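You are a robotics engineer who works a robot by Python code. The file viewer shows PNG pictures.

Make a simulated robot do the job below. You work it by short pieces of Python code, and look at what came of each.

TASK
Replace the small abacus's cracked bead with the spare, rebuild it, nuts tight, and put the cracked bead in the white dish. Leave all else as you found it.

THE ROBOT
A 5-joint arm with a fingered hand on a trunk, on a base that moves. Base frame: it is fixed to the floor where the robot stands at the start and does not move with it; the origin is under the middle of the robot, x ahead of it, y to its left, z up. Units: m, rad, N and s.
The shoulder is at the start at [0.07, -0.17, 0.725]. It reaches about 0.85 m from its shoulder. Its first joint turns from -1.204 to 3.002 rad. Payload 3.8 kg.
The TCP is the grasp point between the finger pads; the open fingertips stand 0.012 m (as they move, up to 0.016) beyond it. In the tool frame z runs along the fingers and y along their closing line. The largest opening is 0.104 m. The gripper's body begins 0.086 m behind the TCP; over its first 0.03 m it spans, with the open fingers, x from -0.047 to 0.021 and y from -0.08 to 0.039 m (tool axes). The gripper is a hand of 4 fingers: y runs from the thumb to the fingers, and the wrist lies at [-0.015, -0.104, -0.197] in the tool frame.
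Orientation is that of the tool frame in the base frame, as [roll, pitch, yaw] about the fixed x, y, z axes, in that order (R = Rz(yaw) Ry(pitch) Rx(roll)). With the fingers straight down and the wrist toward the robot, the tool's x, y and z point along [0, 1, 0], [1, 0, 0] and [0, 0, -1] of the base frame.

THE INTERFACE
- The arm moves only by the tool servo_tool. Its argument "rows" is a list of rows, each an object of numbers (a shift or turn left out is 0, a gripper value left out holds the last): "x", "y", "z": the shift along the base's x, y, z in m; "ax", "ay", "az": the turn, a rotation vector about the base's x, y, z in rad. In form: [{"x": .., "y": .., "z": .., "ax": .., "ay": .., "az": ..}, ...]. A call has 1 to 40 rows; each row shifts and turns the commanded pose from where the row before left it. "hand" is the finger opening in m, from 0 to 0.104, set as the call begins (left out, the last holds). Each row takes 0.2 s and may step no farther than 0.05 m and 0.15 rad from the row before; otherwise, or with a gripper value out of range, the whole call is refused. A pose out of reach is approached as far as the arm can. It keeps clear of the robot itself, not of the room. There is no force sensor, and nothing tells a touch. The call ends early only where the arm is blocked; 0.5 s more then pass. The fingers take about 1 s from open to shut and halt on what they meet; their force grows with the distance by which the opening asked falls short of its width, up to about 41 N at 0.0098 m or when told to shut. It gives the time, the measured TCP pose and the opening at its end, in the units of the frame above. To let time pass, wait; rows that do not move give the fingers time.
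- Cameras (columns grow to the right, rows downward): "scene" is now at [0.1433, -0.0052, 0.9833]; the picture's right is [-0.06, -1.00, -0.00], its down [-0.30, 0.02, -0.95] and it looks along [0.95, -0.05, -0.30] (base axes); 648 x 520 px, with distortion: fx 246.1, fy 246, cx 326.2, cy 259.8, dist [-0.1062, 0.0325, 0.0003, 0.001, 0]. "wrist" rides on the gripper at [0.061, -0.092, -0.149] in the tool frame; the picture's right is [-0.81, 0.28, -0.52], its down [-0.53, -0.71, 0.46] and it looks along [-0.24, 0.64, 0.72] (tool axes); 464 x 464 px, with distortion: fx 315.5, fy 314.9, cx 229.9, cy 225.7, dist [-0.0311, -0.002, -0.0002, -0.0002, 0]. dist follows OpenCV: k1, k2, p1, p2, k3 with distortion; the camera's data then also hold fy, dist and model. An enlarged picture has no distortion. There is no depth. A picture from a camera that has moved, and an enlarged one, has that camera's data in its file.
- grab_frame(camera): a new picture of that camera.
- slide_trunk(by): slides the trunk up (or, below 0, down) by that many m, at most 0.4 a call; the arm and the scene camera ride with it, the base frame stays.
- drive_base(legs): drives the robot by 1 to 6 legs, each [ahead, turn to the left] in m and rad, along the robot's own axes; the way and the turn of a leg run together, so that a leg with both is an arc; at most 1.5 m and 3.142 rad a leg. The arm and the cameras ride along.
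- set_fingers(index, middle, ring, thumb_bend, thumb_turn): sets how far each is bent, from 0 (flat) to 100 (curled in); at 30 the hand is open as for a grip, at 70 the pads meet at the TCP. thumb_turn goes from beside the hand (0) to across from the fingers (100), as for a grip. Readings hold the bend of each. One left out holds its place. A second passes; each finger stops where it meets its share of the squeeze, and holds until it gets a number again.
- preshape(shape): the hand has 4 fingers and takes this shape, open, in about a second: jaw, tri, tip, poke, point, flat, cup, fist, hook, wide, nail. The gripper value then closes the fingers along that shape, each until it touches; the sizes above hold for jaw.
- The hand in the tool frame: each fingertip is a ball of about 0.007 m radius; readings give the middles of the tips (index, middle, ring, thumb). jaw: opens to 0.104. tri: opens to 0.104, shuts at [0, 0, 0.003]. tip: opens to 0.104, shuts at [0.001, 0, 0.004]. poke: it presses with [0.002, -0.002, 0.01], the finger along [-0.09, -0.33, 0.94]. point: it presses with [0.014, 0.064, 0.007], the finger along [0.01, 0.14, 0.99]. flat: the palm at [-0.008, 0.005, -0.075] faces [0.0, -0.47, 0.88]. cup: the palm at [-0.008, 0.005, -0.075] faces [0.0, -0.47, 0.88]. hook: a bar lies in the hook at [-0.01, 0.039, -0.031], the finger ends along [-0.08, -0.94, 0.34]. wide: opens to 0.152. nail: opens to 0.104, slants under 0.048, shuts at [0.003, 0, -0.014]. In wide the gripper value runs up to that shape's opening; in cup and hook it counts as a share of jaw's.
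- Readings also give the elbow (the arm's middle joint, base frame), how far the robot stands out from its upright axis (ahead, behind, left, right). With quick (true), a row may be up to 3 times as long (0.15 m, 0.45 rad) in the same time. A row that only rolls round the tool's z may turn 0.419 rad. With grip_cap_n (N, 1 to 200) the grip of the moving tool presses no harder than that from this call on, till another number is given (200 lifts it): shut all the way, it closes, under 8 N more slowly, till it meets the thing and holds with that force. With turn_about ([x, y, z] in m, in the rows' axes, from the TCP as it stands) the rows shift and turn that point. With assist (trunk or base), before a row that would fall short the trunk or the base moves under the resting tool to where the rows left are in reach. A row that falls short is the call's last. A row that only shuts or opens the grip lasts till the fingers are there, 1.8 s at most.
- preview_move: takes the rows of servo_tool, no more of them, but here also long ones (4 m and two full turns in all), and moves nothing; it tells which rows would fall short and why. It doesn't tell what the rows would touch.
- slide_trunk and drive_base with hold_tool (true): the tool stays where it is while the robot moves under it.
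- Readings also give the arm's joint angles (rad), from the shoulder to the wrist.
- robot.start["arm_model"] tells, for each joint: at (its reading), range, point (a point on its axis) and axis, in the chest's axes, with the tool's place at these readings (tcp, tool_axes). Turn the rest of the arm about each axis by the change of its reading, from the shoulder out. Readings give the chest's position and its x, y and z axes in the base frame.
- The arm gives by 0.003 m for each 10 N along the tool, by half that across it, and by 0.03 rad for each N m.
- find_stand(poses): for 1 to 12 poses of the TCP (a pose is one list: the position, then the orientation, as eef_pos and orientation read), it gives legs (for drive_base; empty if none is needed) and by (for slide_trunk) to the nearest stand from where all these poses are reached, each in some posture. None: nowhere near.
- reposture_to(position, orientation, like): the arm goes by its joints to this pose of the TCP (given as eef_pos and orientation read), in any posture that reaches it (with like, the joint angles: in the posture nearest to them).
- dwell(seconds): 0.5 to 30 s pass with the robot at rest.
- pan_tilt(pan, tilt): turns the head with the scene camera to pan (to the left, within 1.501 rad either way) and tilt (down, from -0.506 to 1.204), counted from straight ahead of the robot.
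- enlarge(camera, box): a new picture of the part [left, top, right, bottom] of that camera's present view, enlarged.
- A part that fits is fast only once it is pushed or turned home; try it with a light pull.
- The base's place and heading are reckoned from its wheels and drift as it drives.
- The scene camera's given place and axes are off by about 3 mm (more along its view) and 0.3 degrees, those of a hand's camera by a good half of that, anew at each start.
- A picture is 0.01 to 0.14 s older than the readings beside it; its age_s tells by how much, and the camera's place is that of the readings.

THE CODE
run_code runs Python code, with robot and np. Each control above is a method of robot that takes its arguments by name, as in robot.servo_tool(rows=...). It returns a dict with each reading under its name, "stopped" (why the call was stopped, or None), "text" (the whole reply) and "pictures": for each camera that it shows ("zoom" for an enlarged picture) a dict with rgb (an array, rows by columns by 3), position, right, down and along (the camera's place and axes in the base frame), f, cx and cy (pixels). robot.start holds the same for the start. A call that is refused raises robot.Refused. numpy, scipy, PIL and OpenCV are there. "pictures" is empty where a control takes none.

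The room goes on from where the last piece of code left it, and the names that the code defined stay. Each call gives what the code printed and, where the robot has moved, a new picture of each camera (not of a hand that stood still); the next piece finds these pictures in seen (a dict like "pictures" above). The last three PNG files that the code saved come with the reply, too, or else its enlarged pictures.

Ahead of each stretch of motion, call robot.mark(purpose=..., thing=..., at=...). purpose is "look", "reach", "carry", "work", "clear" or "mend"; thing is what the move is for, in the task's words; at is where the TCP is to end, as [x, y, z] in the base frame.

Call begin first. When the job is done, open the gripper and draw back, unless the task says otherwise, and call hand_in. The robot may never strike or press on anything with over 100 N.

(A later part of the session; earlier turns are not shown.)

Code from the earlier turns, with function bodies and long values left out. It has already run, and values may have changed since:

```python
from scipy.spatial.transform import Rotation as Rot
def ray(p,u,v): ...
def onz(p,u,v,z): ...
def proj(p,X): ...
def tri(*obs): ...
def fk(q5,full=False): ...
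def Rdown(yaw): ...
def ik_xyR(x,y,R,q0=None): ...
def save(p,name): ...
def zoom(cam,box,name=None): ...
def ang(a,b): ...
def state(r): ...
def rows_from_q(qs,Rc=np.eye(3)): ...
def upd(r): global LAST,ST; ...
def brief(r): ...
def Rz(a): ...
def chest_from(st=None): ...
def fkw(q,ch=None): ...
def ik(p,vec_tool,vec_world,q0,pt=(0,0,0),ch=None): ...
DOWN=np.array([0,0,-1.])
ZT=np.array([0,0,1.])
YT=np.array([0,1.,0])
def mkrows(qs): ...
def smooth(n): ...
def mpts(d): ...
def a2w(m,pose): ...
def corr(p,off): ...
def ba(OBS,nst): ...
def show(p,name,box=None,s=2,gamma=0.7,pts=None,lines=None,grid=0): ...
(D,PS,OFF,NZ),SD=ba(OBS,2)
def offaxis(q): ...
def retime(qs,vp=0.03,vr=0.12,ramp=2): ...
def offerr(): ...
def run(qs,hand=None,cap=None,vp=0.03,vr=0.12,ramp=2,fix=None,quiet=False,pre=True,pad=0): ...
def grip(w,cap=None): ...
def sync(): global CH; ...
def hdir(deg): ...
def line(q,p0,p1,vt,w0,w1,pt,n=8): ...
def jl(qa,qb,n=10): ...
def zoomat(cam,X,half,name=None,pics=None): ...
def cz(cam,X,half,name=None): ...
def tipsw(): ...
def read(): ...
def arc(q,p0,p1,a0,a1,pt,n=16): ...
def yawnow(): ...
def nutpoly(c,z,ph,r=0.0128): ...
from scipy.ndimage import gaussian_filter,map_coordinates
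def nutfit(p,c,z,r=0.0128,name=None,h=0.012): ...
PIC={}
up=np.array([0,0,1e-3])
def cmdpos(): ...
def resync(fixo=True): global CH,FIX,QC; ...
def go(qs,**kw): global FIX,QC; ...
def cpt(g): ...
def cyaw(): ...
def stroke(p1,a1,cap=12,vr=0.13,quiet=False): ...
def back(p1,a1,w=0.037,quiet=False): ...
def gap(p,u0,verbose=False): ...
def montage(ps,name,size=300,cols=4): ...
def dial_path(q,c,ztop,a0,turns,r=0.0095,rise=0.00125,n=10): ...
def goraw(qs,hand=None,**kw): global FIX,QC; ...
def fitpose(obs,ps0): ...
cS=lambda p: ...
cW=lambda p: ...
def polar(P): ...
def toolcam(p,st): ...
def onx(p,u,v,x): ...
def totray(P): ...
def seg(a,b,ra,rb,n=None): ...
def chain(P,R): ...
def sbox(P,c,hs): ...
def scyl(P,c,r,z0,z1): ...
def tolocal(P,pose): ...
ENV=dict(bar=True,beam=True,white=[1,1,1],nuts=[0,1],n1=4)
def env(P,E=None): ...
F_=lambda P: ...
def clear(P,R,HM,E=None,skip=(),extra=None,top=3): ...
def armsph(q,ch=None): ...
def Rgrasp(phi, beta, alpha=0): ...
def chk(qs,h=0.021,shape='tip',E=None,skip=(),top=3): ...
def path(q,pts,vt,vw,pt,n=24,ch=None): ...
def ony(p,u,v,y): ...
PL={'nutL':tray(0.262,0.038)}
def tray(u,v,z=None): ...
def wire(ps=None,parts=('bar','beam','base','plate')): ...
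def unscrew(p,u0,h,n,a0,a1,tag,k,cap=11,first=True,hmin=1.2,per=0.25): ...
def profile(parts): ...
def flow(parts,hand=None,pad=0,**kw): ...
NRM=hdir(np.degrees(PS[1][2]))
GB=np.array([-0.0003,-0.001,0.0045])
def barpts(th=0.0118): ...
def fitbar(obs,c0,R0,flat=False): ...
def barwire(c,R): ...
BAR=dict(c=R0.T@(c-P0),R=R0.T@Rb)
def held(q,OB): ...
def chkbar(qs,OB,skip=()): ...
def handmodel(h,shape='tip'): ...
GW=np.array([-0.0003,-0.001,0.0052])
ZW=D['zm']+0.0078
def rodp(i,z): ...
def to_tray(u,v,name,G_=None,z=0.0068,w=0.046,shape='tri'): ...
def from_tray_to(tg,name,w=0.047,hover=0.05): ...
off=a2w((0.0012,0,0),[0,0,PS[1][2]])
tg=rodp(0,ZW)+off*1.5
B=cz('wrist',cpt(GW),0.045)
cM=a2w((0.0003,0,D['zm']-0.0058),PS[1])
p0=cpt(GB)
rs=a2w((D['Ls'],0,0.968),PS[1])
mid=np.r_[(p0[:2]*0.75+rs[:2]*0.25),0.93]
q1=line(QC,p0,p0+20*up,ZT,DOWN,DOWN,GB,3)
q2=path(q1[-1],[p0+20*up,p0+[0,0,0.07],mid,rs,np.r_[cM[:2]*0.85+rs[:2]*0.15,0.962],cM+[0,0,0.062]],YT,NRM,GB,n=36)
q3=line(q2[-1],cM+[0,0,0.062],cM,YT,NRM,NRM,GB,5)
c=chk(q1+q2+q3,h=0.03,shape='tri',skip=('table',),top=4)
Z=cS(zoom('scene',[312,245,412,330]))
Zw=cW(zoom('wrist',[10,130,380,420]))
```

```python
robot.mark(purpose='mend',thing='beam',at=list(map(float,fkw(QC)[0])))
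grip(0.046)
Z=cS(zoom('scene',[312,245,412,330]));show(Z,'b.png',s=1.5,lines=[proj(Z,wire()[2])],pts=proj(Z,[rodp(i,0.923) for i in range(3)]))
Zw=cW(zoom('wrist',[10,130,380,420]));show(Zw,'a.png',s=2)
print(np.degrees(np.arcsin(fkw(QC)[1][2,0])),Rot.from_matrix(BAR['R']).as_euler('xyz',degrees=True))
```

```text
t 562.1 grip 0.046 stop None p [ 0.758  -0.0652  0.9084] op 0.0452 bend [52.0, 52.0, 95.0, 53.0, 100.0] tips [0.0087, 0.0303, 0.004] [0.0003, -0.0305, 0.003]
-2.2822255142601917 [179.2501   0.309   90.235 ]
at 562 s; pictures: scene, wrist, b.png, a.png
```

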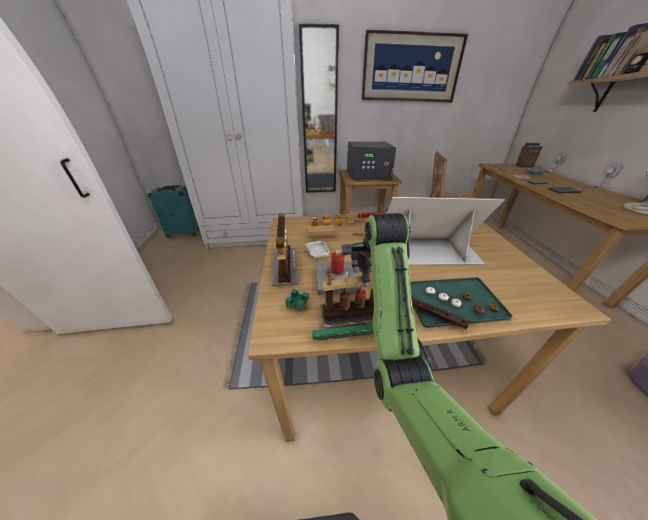

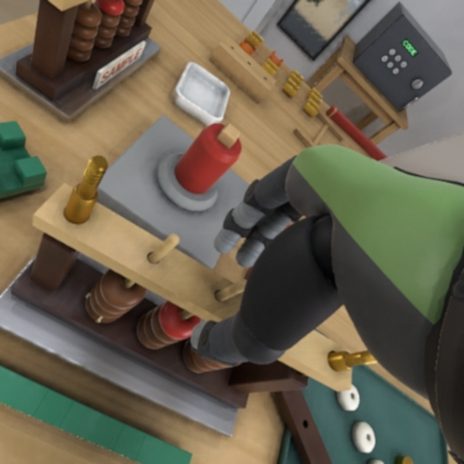

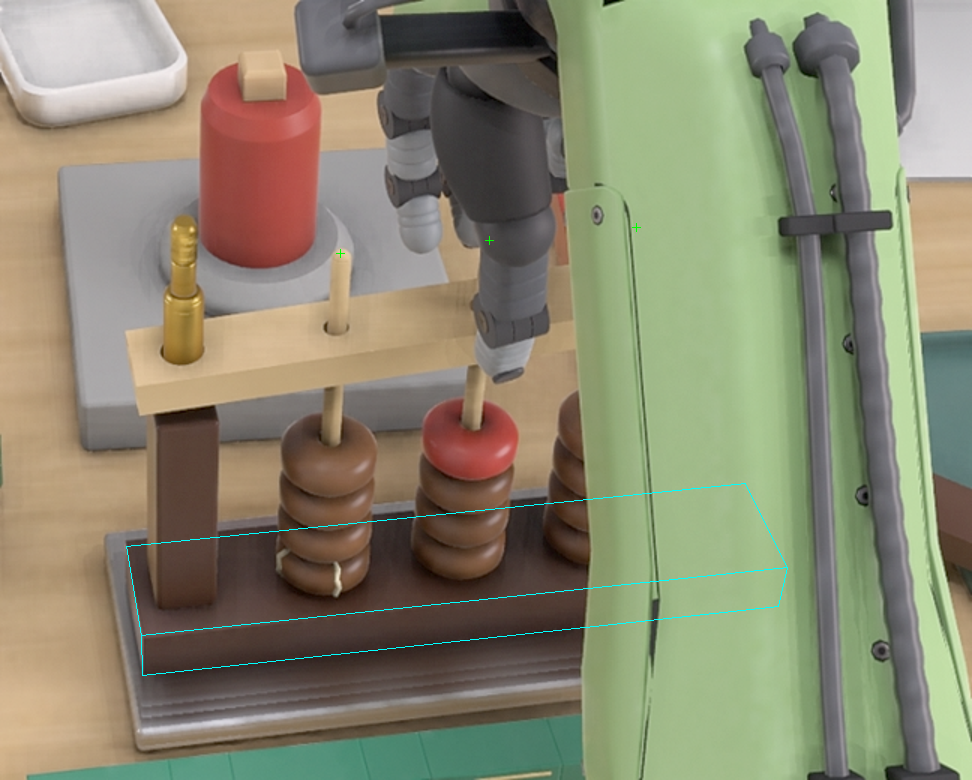

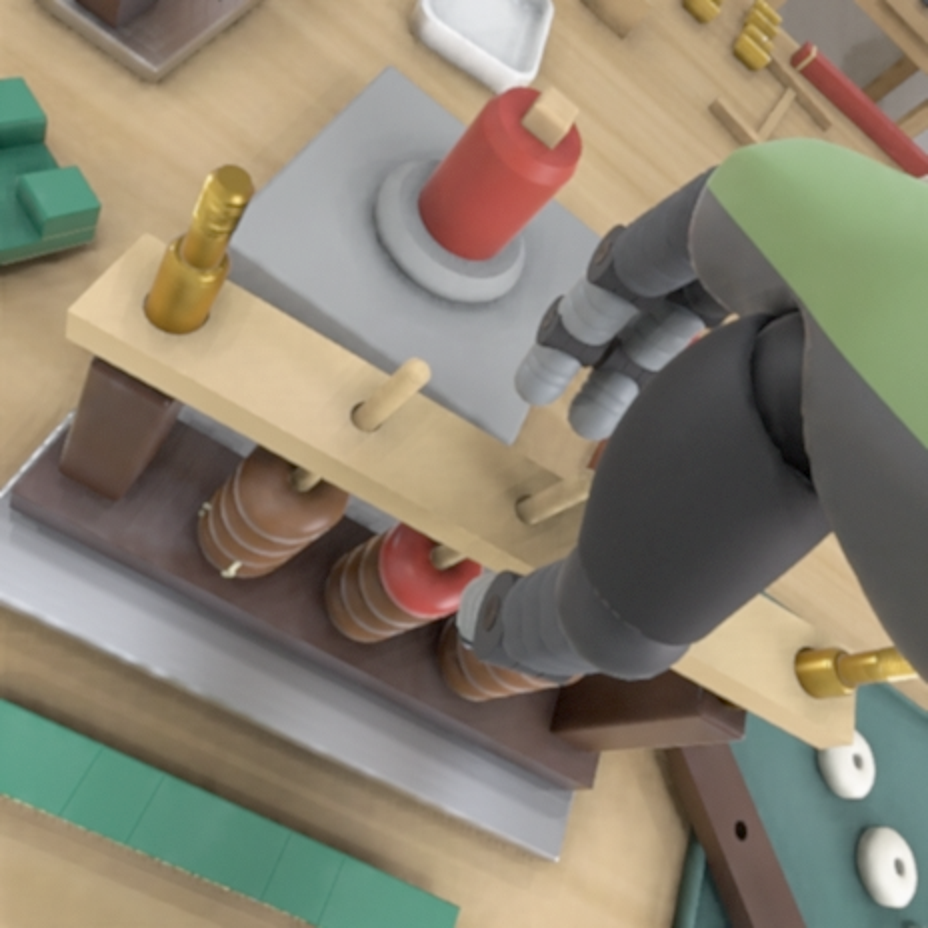

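```python
ow=(Zw,2,dict(BL=(147,232),FL=(68,311),FLb=(67,338),FR=(853,741),FRb=(820,749),H1=(368,416),H2=(530,509),HL=(178,311)))
osn=(Z,1.5,dict(BL=(127,331),FL=(137,386),FLb=(141,415),H1=(337,327),HL=(182,353)))
c,Rb=fitbar([ow,osn],cM+12*up,Rz(PS[1][2]))
def tiltvec(deg): # tool z direction for a tilt about the closing line, + = index side up
    return Rot.from_rotvec(NRM*np.radians(deg)).as_matrix()@DOWN
print(tiltvec(5)@a2w((1,0,0),[0,0,PS[1][2]]))
resync()
g0=a2w((-0.012,0,c[2]-0.012*0.05-0.001),PS[1])
qs=line(QC,cpt(GB),g0,ZT,fkw(QC)[1][:,2],tiltvec(1.0),GB,4);R=fkw(qs[-1])[1]
print('tilt',np.degrees(np.arcsin(R[2,0])),'yaw off',np.degrees(np.arctan2(R[1,1],R[0,1])-PS[1][2]),chk(qs,h=0.03,shape='tri'))
robot.mark(purpose='mend',thing='beam',at=list(map(float,fkw(qs[-1])[0])))
assert R[2,0]>0
flow([(qs,0.008)]);grip(0,cap=20);print(LAST['fingertips'])
def beamview(dz):
    global Z,Zw
    Z=cS(zoom('scene',[312,245,412,330]));show(Z,'b.png',s=1.5,lines=[proj(Z,[np.array(a)+dz*up for a in wire()[1]]),proj(Z,wire()[2])])
    Zw=cW(zoom('wrist',[10,130,380,420]));show(Zw,'a.png',s=2,lines=[proj(Zw,[np.array(a)+dz*up for a in wire()[1]])])
beamview((c[2]-0.877)*1e3)
```

```text
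bar c [ 0.7581 -0.0671  0.8908] rpy deg [-4.07  0.16 -8.37] res [-0.5  0.3  0.2 -0.5  0.  -0.5  0.1  0.6  0.1 -0.8 -0.4  0.1 -0.4  0.  -0.2 -0.7  0.2  0.5  0.5  0.1  0.2  0.1  0.3  0.4  0.7 -0.5]
-0.08715574274765818
resync cmd-read mm [ 0.7 -0.9  0.1] CH [0.1489 0.2138 1.1037] fix None
tilt 0.9989897890234396 yaw off -2.575088488273618 [(5.7, 'curl', 'rod2', 3), (9.8, 'thumb', 'beam', 3), (16.9, 'curl', 'rod3', 1)]
t 563.2 n 3 stop None p [ 0.7604 -0.0545  0.8934] err [-0.1 -0.2 -0.3] bend [52.0, 52.0, 95.0, 52.0, 100.0] tip [0.0087, 0.0303, 0.004]
t 564.7 grip 0 stop None p [ 0.7607 -0.0549  0.8929] op 0.0202 bend [63.0, 63.0, 96.0, 61.0, 100.0] tips [0.0089, 0.0156, 0.0046] [-0.0002, -0.0189, 0.0027]
[[0.0089, 0.0156, 0.0046], [-0.0079, 0.0165, 0.0038], [-0.0252, -0.0064, -0.0578], [-0.0002, -0.0189, 0.0027]]
at 565 s; pictures: scene, wrist, b.png, a.png
```

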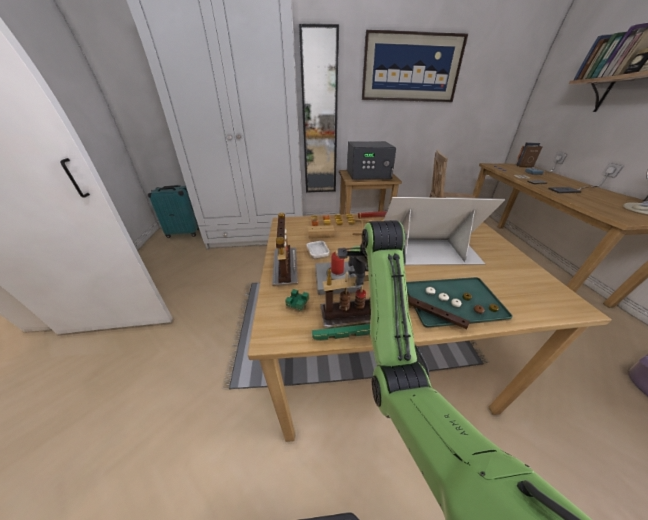

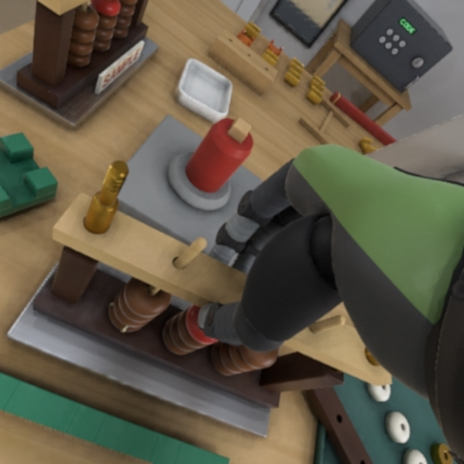

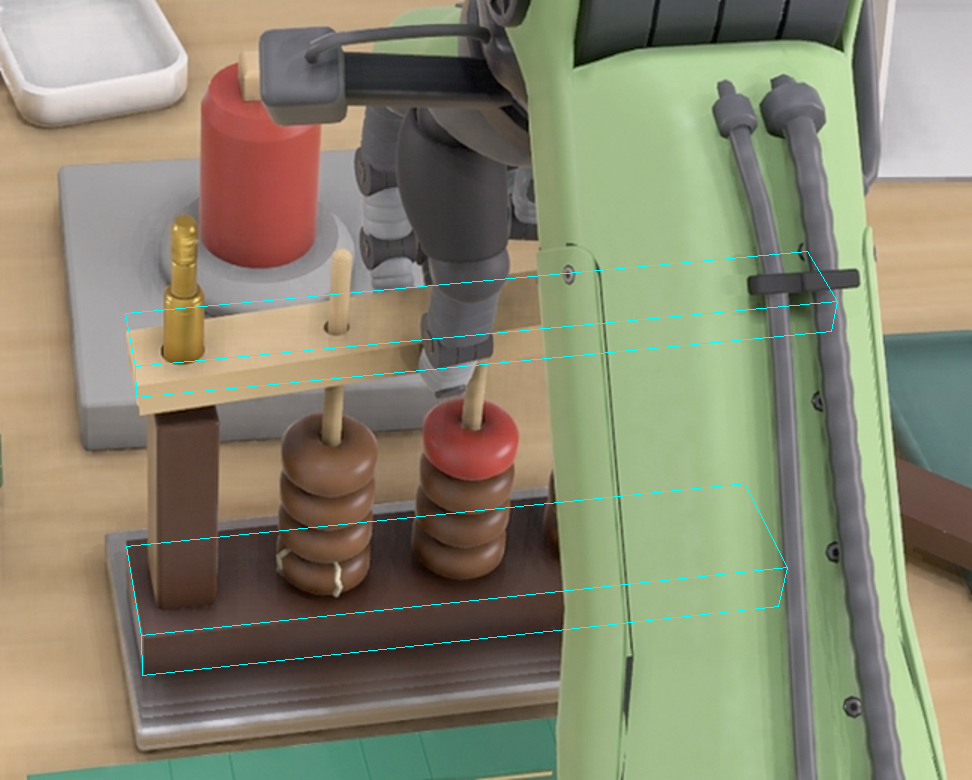

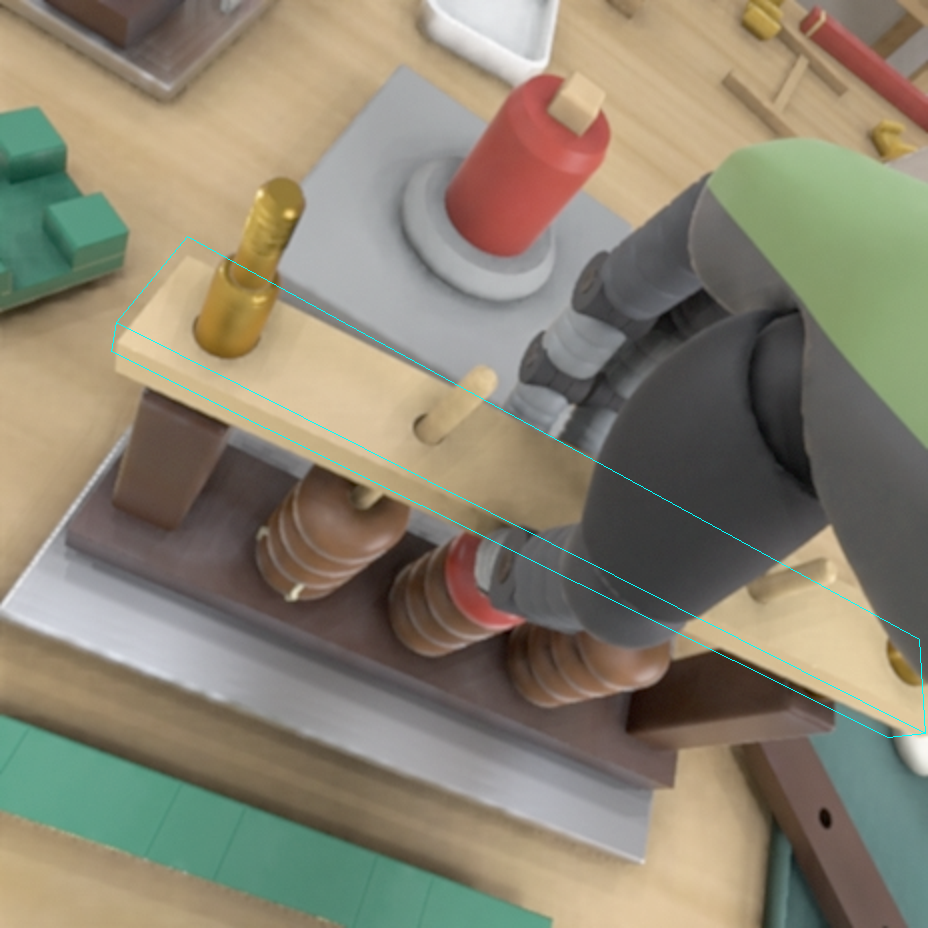

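```python
p0=cpt(GB)
flow([(line(QC,p0,p0,ZT,tiltvec(1.0),tiltvec(5.0),GB,4),0.006)]);print(LAST['fingertips'])
beamview((c[2]-0.877)*1e3)
```

```text
t 566.3 n 6 stop None p [ 0.7608 -0.0546  0.8929] err [ 0.3  0.1 -0.8] bend [64.0, 62.0, 100.0, 62.0, 100.0] tip [0.0092, 0.0152, 0.0041]
[[0.0092, 0.0152, 0.0041], [-0.009, 0.0172, 0.0039], [-0.025, -0.0052, -0.0651], [-0.0027, -0.0189, 0.0026]]
at 566 s; pictures: scene, wrist, b.png, a.png
```

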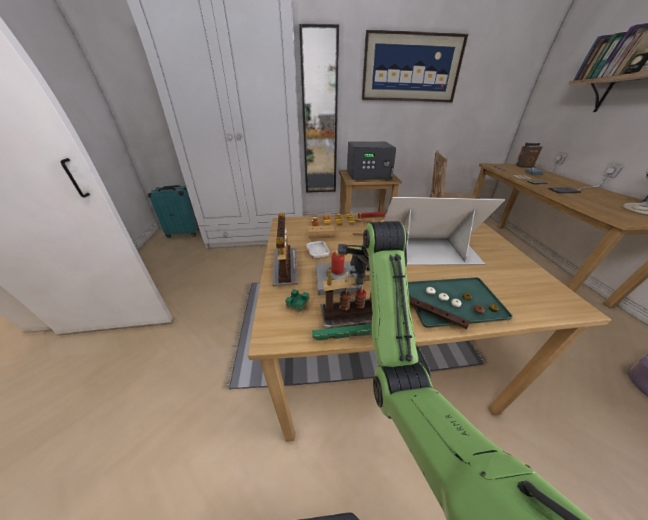

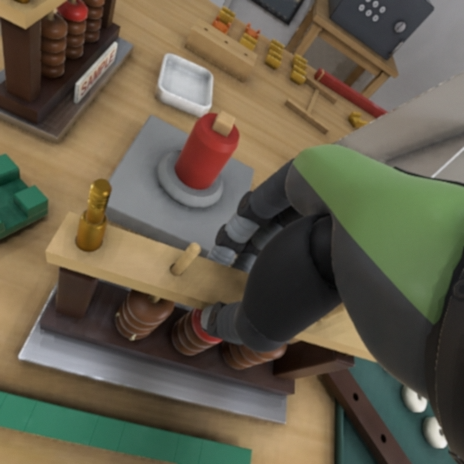

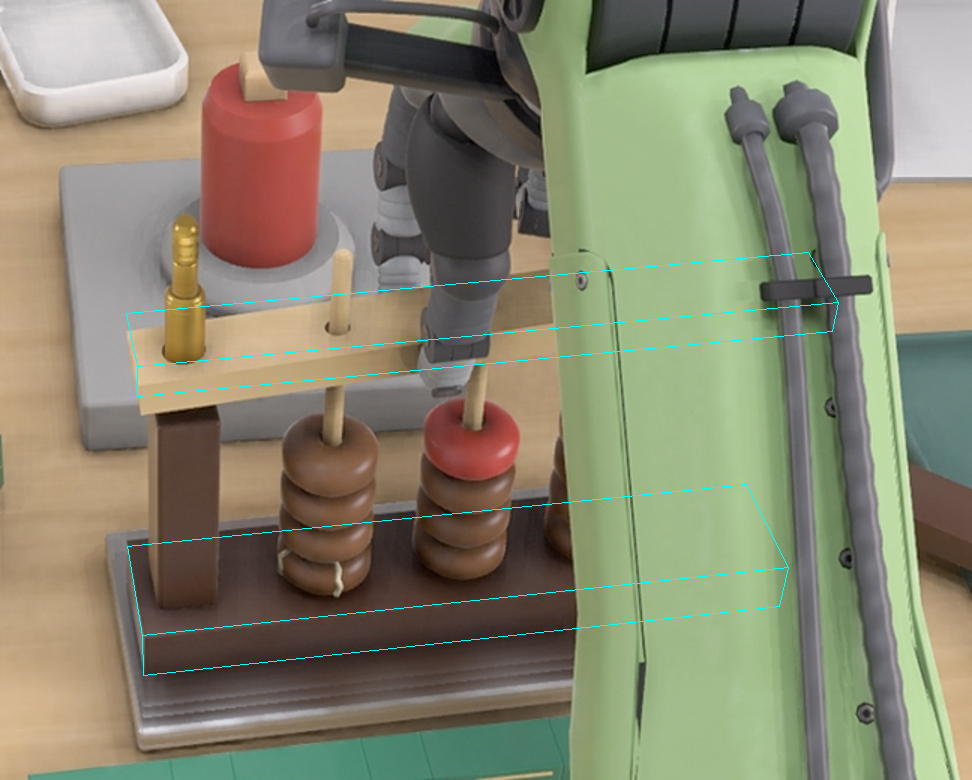

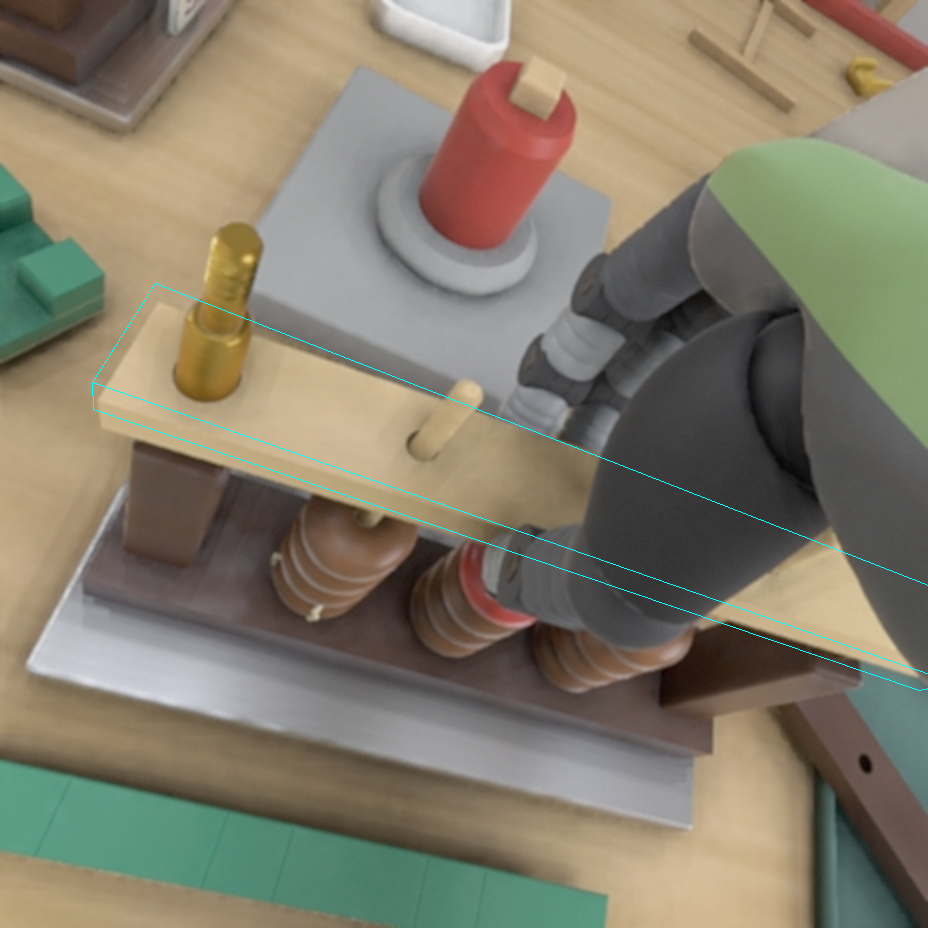

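```python
p0=cpt(GB)
flow([(line(QC,p0,p0-5*up,ZT,tiltvec(5.0),tiltvec(4.0),GB,4),0.002)]);print(LAST['fingertips'])
beamview((c[2]-0.877)*1e3-5)
```

```text
t 567.8 n 5 stop None p [ 0.7604 -0.0526  0.888 ] err [-0.1  2.  -0.7] bend [64.0, 63.0, 100.0, 62.0, 100.0] tip [0.0092, 0.0152, 0.0041]
[[0.0092, 0.0152, 0.0041], [-0.009, 0.0172, 0.0039], [-0.025, -0.0042, -0.0664], [0.0001, -0.0195, 0.0029]]
at 568 s; pictures: scene, wrist, b.png, a.png
```

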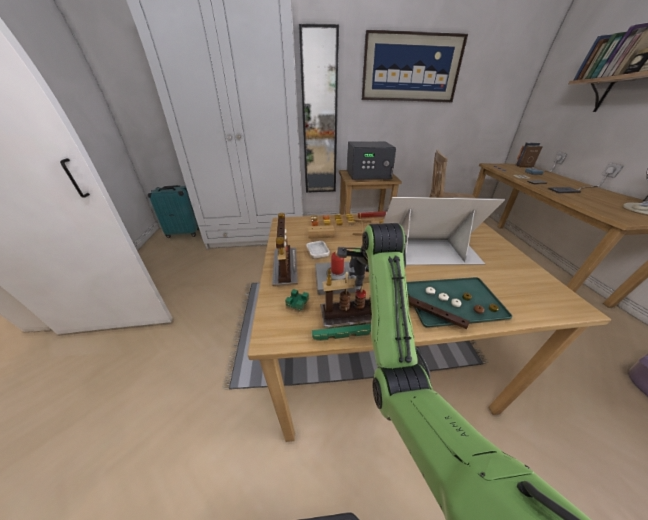

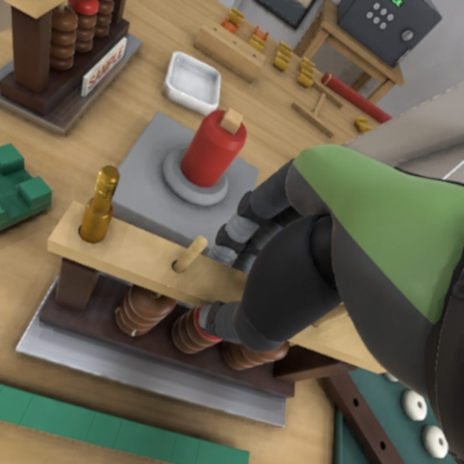

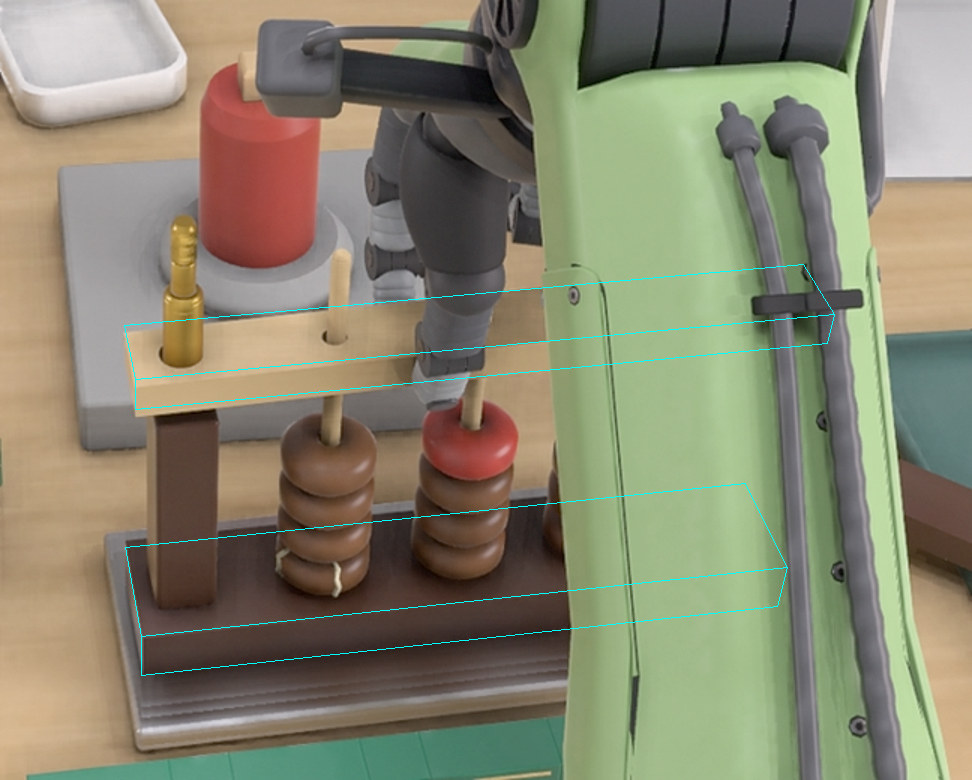

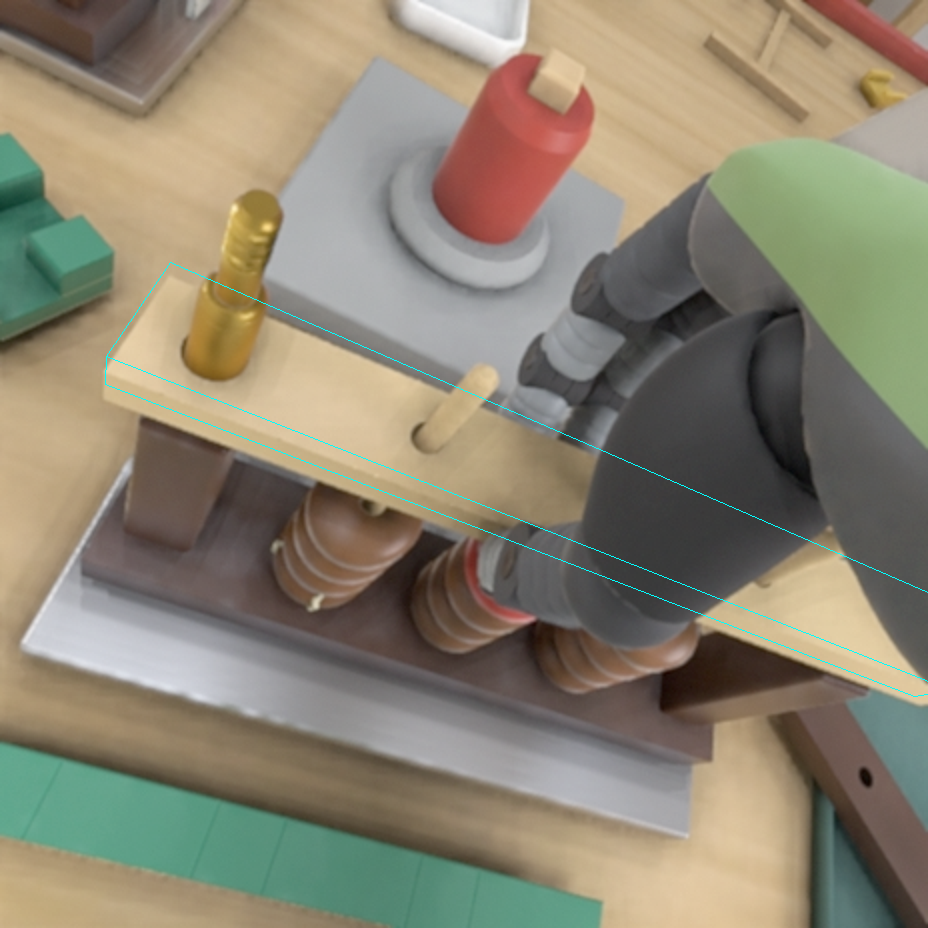

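```python
robot.mark(purpose='carry',thing='beam',at=list(map(float,fkw(QC)[0]+[0,0,0.08])))
p0=cpt(GB);dzb=(c[2]-0.877)*1e3-5;U_=a2w((1,0,0),[0,0,PS[1][2]])
flow([(line(QC,p0,p0+8*up+0.0009*U_,ZT,tiltvec(4.0),tiltvec(4.0),GB,4),0.003)]);dzb+=8
beamview(dzb)
```

```text
t 568.7 n 3 stop None p [ 0.7612 -0.0541  0.8971] err [0.8 1.4 0.4] bend [64.0, 62.0, 100.0, 62.0, 100.0] tip [0.0092, 0.0152, 0.0041]
at 569 s; pictures: scene, wrist, b.png, a.png
```

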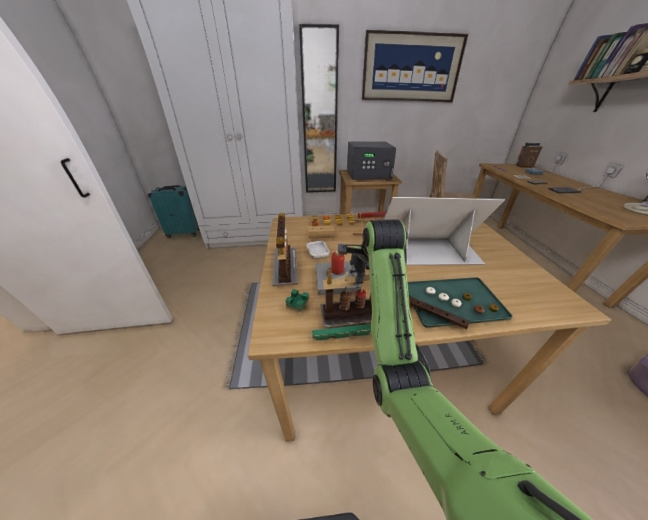

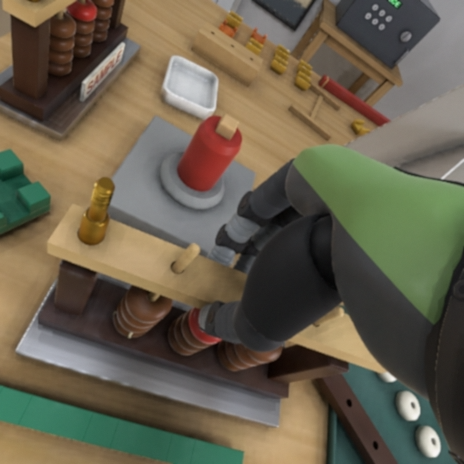

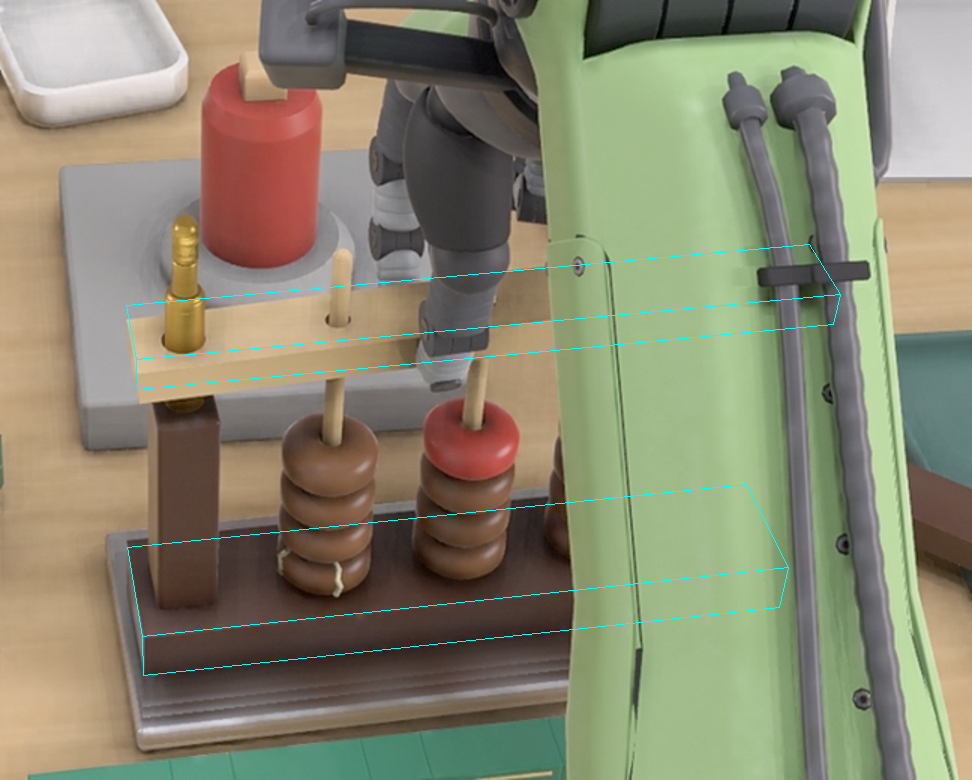

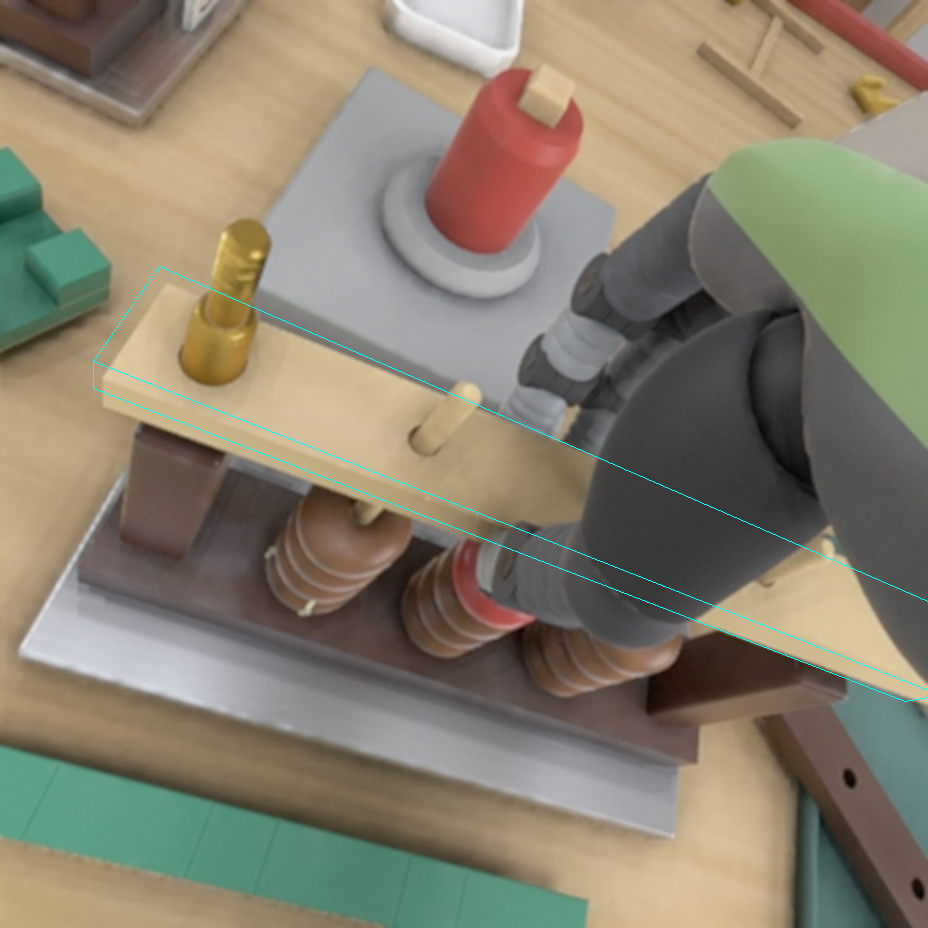

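```python
def leftend(Z):
    # height of the beam's lower front edge over the left post, from the scene picture
    zs=np.arange(0.868,0.96,0.0001);X=np.array([a2w((-0.1062,-0.0126,z),PS[1]) for z in zs]);U=proj(Z,X);im=Z['rgb'].astype(float)
    c_=np.stack([map_coordinates(im[...,k],[U[:,1],U[:,0]],order=1) for k in range(3)],1);tan=(c_[:,0]-c_[:,2]>45)&(c_[:,0]>135)
    i=np.argmax(np.convolve(tan,np.ones(40),'valid')>=40);return round((zs[i]-D['zm0'])*1e3,1)
print('before',leftend(Z),dzb)
tl=4.0
def step(d,dt=0,du=0,dv=0):
    global tl,dzb
    p0=cpt(GB);flow([(line(QC,p0,p0+d*up+du*1e-3*U_+dv*1e-3*NRM,ZT,tiltvec(tl),tiltvec(tl+dt),GB,4),0.003)]);tl+=dt;dzb+=d
    beamview(dzb);print('hand',dzb,'left end',leftend(Z))
step(6,1)
```

```text
before 11.2 16.841898849239808
t 569.6 n 3 stop None p [ 0.7617 -0.0544  0.903 ] err [1.3 1.2 0.3] bend [64.0, 62.0, 100.0, 62.0, 100.0] tip [0.0092, 0.0152, 0.0041]
hand 22.841898849239808 left end 20.7
at 570 s; pictures: scene, wrist, b.png, a.png
```

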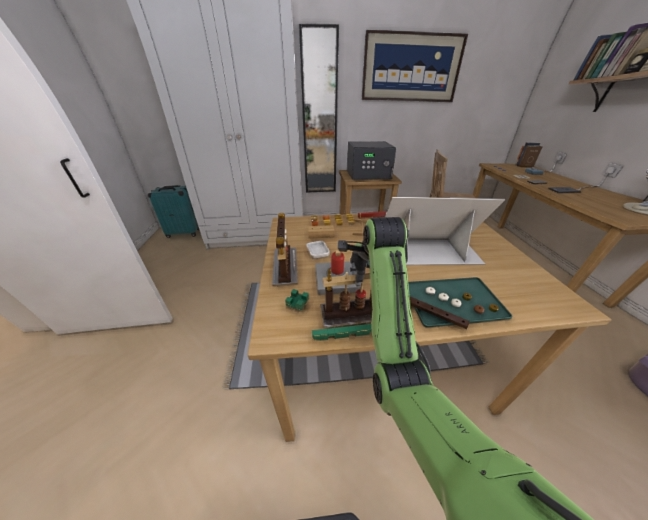

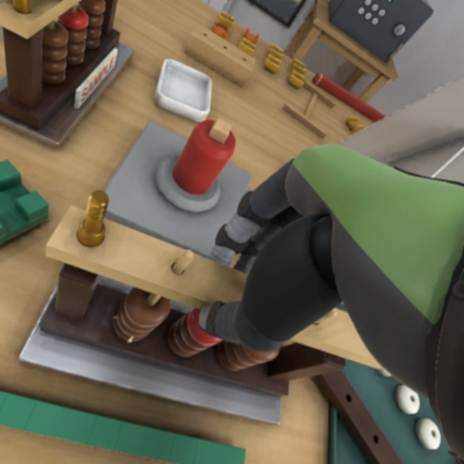

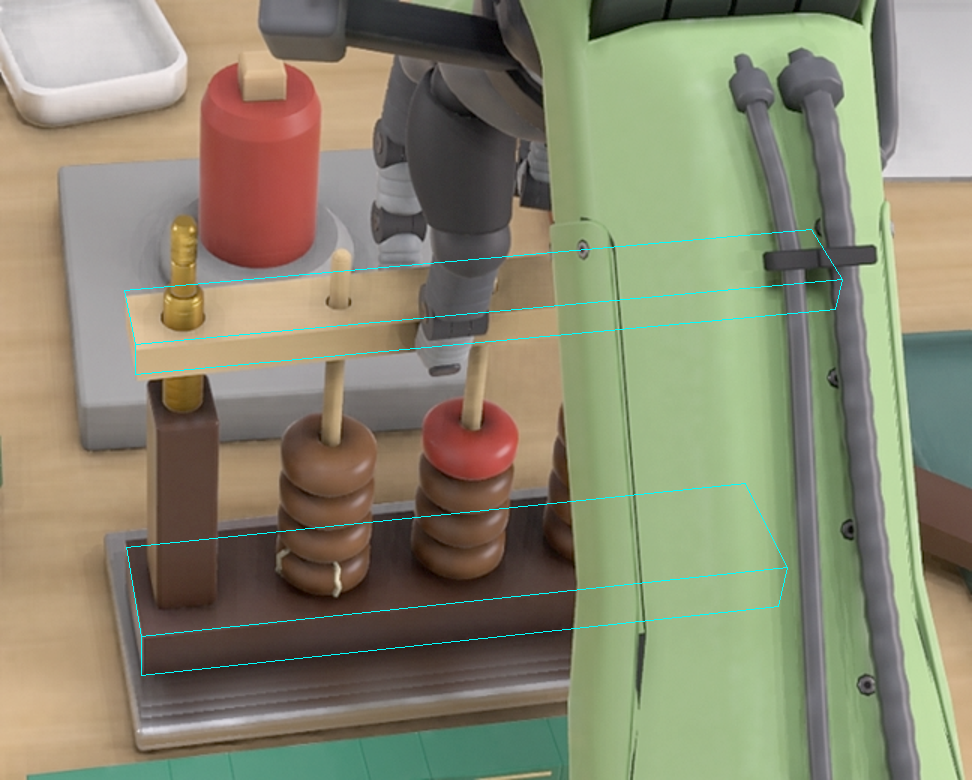

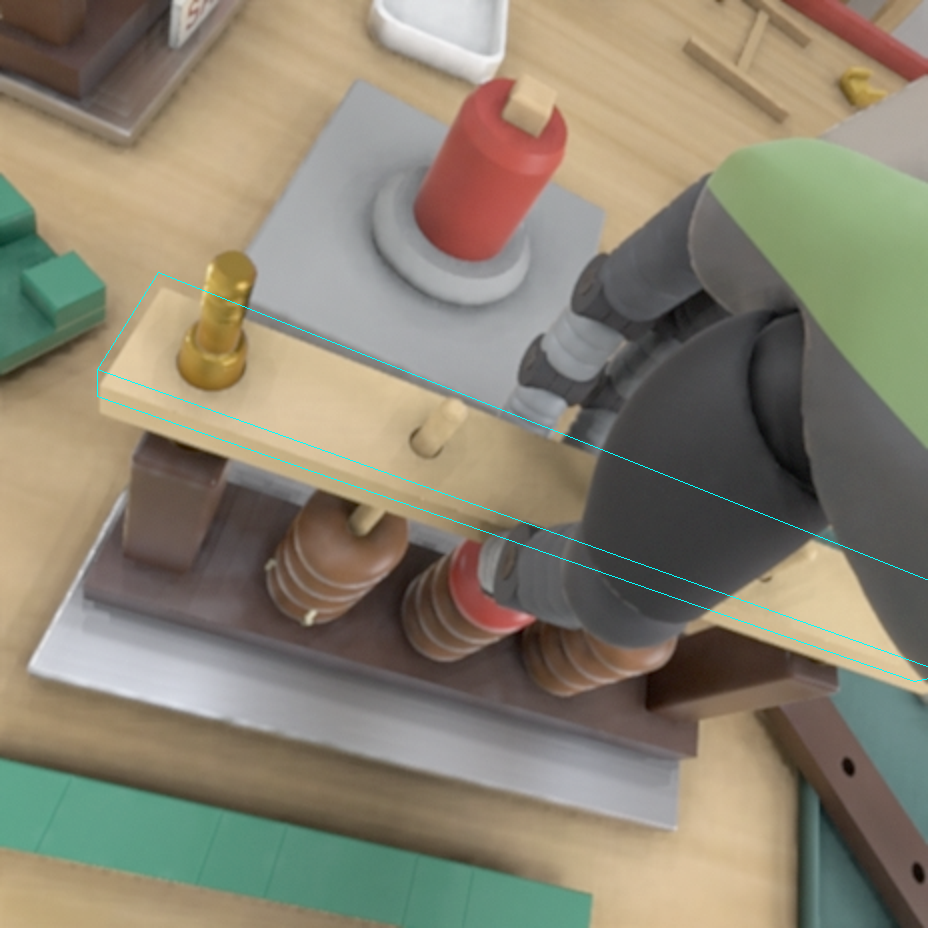

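```python
for i in range(4):
    step(7)
    if abs(dzb-leftend(Z))>5.5: print('lag');break
```

```text
t 571.1 n 3 stop None p [ 0.7614 -0.0531  0.9096] err [ 1.   2.5 -0.1] bend [64.0, 62.0, 100.0, 62.0, 100.0] tip [0.0092, 0.0152, 0.0041]
hand 29.841898849239808 left end 28.4
t 572.1 n 3 stop None p [ 0.7602 -0.0541  0.9156] err [-0.2  1.5 -1.1] bend [64.0, 62.0, 100.0, 62.0, 100.0] tip [0.0092, 0.0152, 0.0041]
hand 36.84189884923981 left end 39.5
t 573.1 n 3 stop None p [ 0.7612 -0.0549  0.925 ] err [0.8 0.7 1.3] bend [64.0, 62.0, 100.0, 62.0, 100.0] tip [0.0092, 0.0152, 0.0041]
hand 43.84189884923981 left end 42.5
t 574.2 n 3 stop None p [ 0.7599 -0.0556  0.9302] err [-0.5 -0.  -0.5] bend [64.0, 62.0, 100.0, 61.0, 100.0] tip [0.0092, 0.0152, 0.0041]
hand 50.84189884923981 left end 47.2
at 574 s; pictures: scene, wrist, b.png, a.png
```

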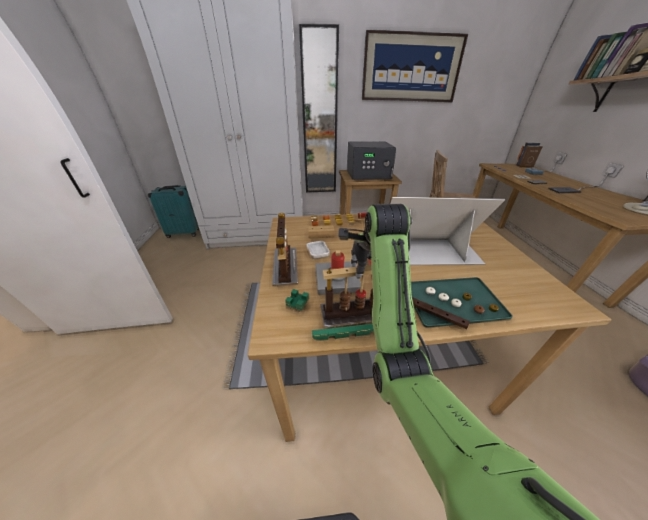

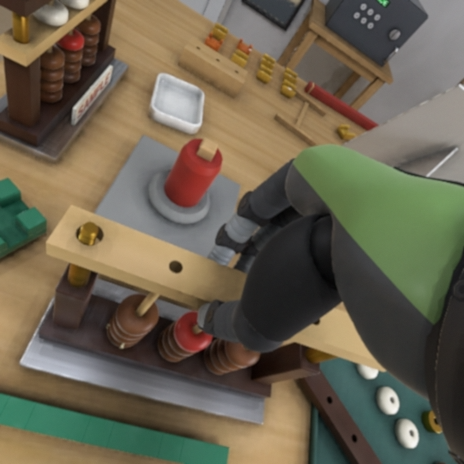

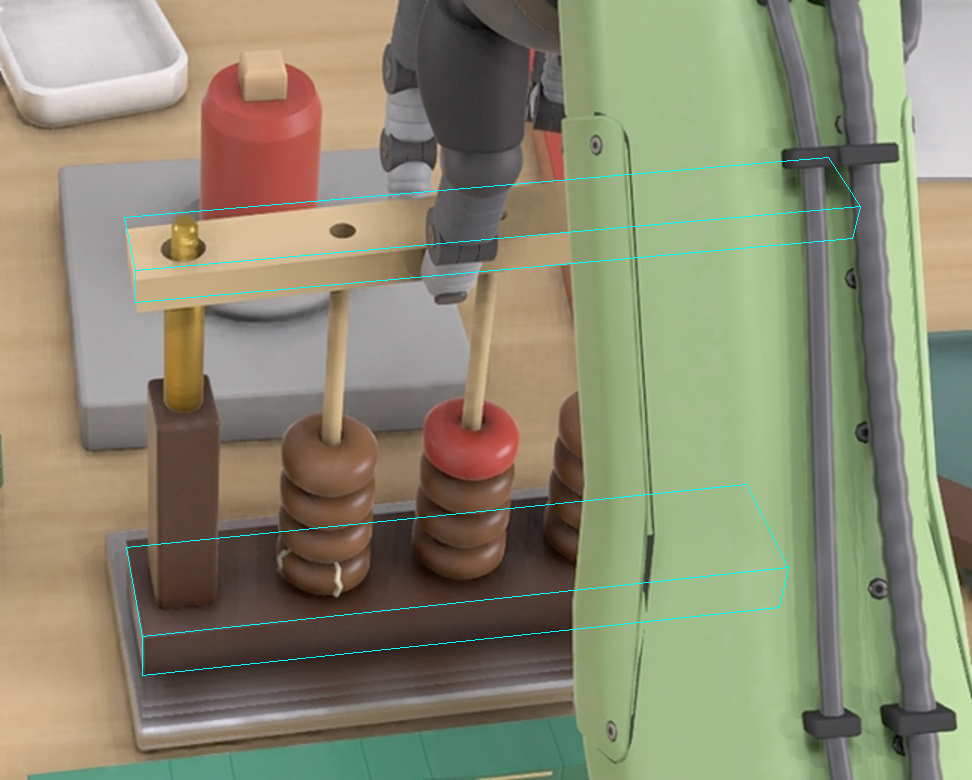

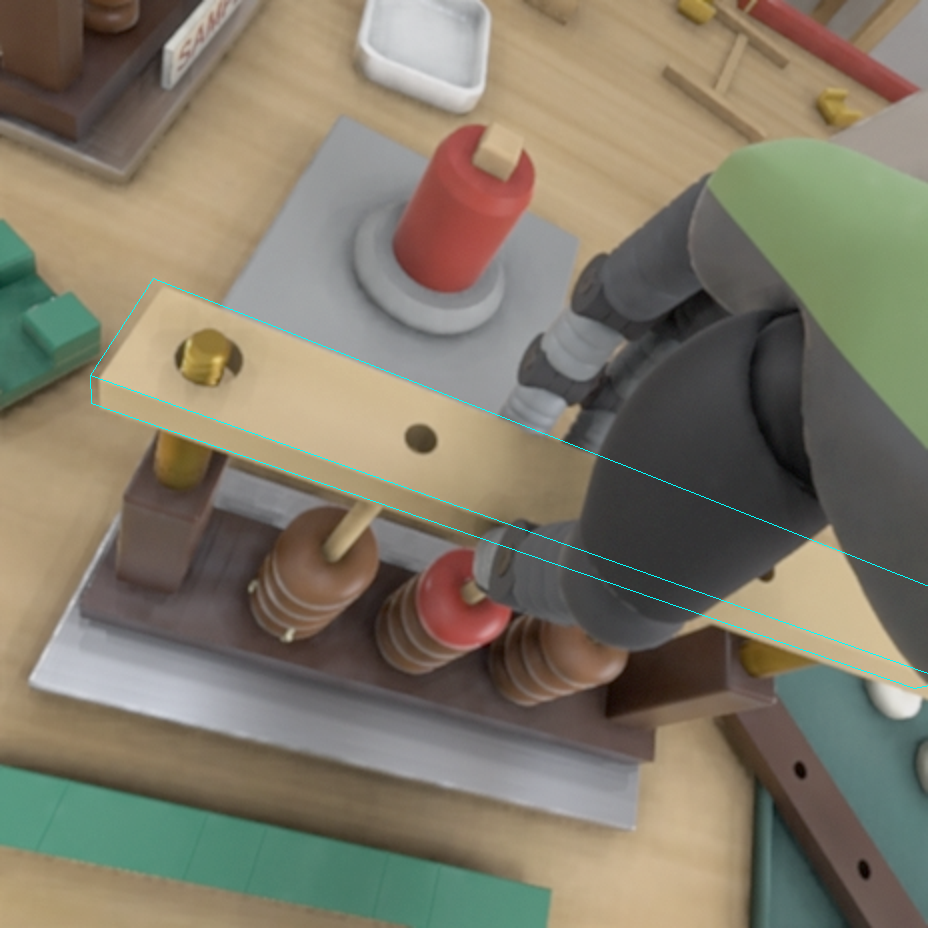

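```python
p0=cpt(GB);flow([(line(QC,p0,p0+37*up,ZT,tiltvec(tl),tiltvec(tl),GB,5),0.005)]);dzb+=37
Z=cS(zoom('scene',[312,235,412,320]));show(Z,'b.png',s=1.5)
Zw=cW(zoom('wrist',[10,130,420,420]));show(Zw,'a.png',s=2)
Zt=cz('scene',tray(0.052,0.056,0.777),0.1);show(Zt,'c.png',s=1.5)
```

```text
t 576.8 n 8 stop None p [ 0.7609 -0.055   0.9665] err [ 0.5  0.6 -1.2] bend [63.0, 64.0, 100.0, 61.0, 100.0] tip [0.0069, 0.016, 0.0046]
at 577 s; pictures: scene, wrist, b.png, a.png, c.png
```

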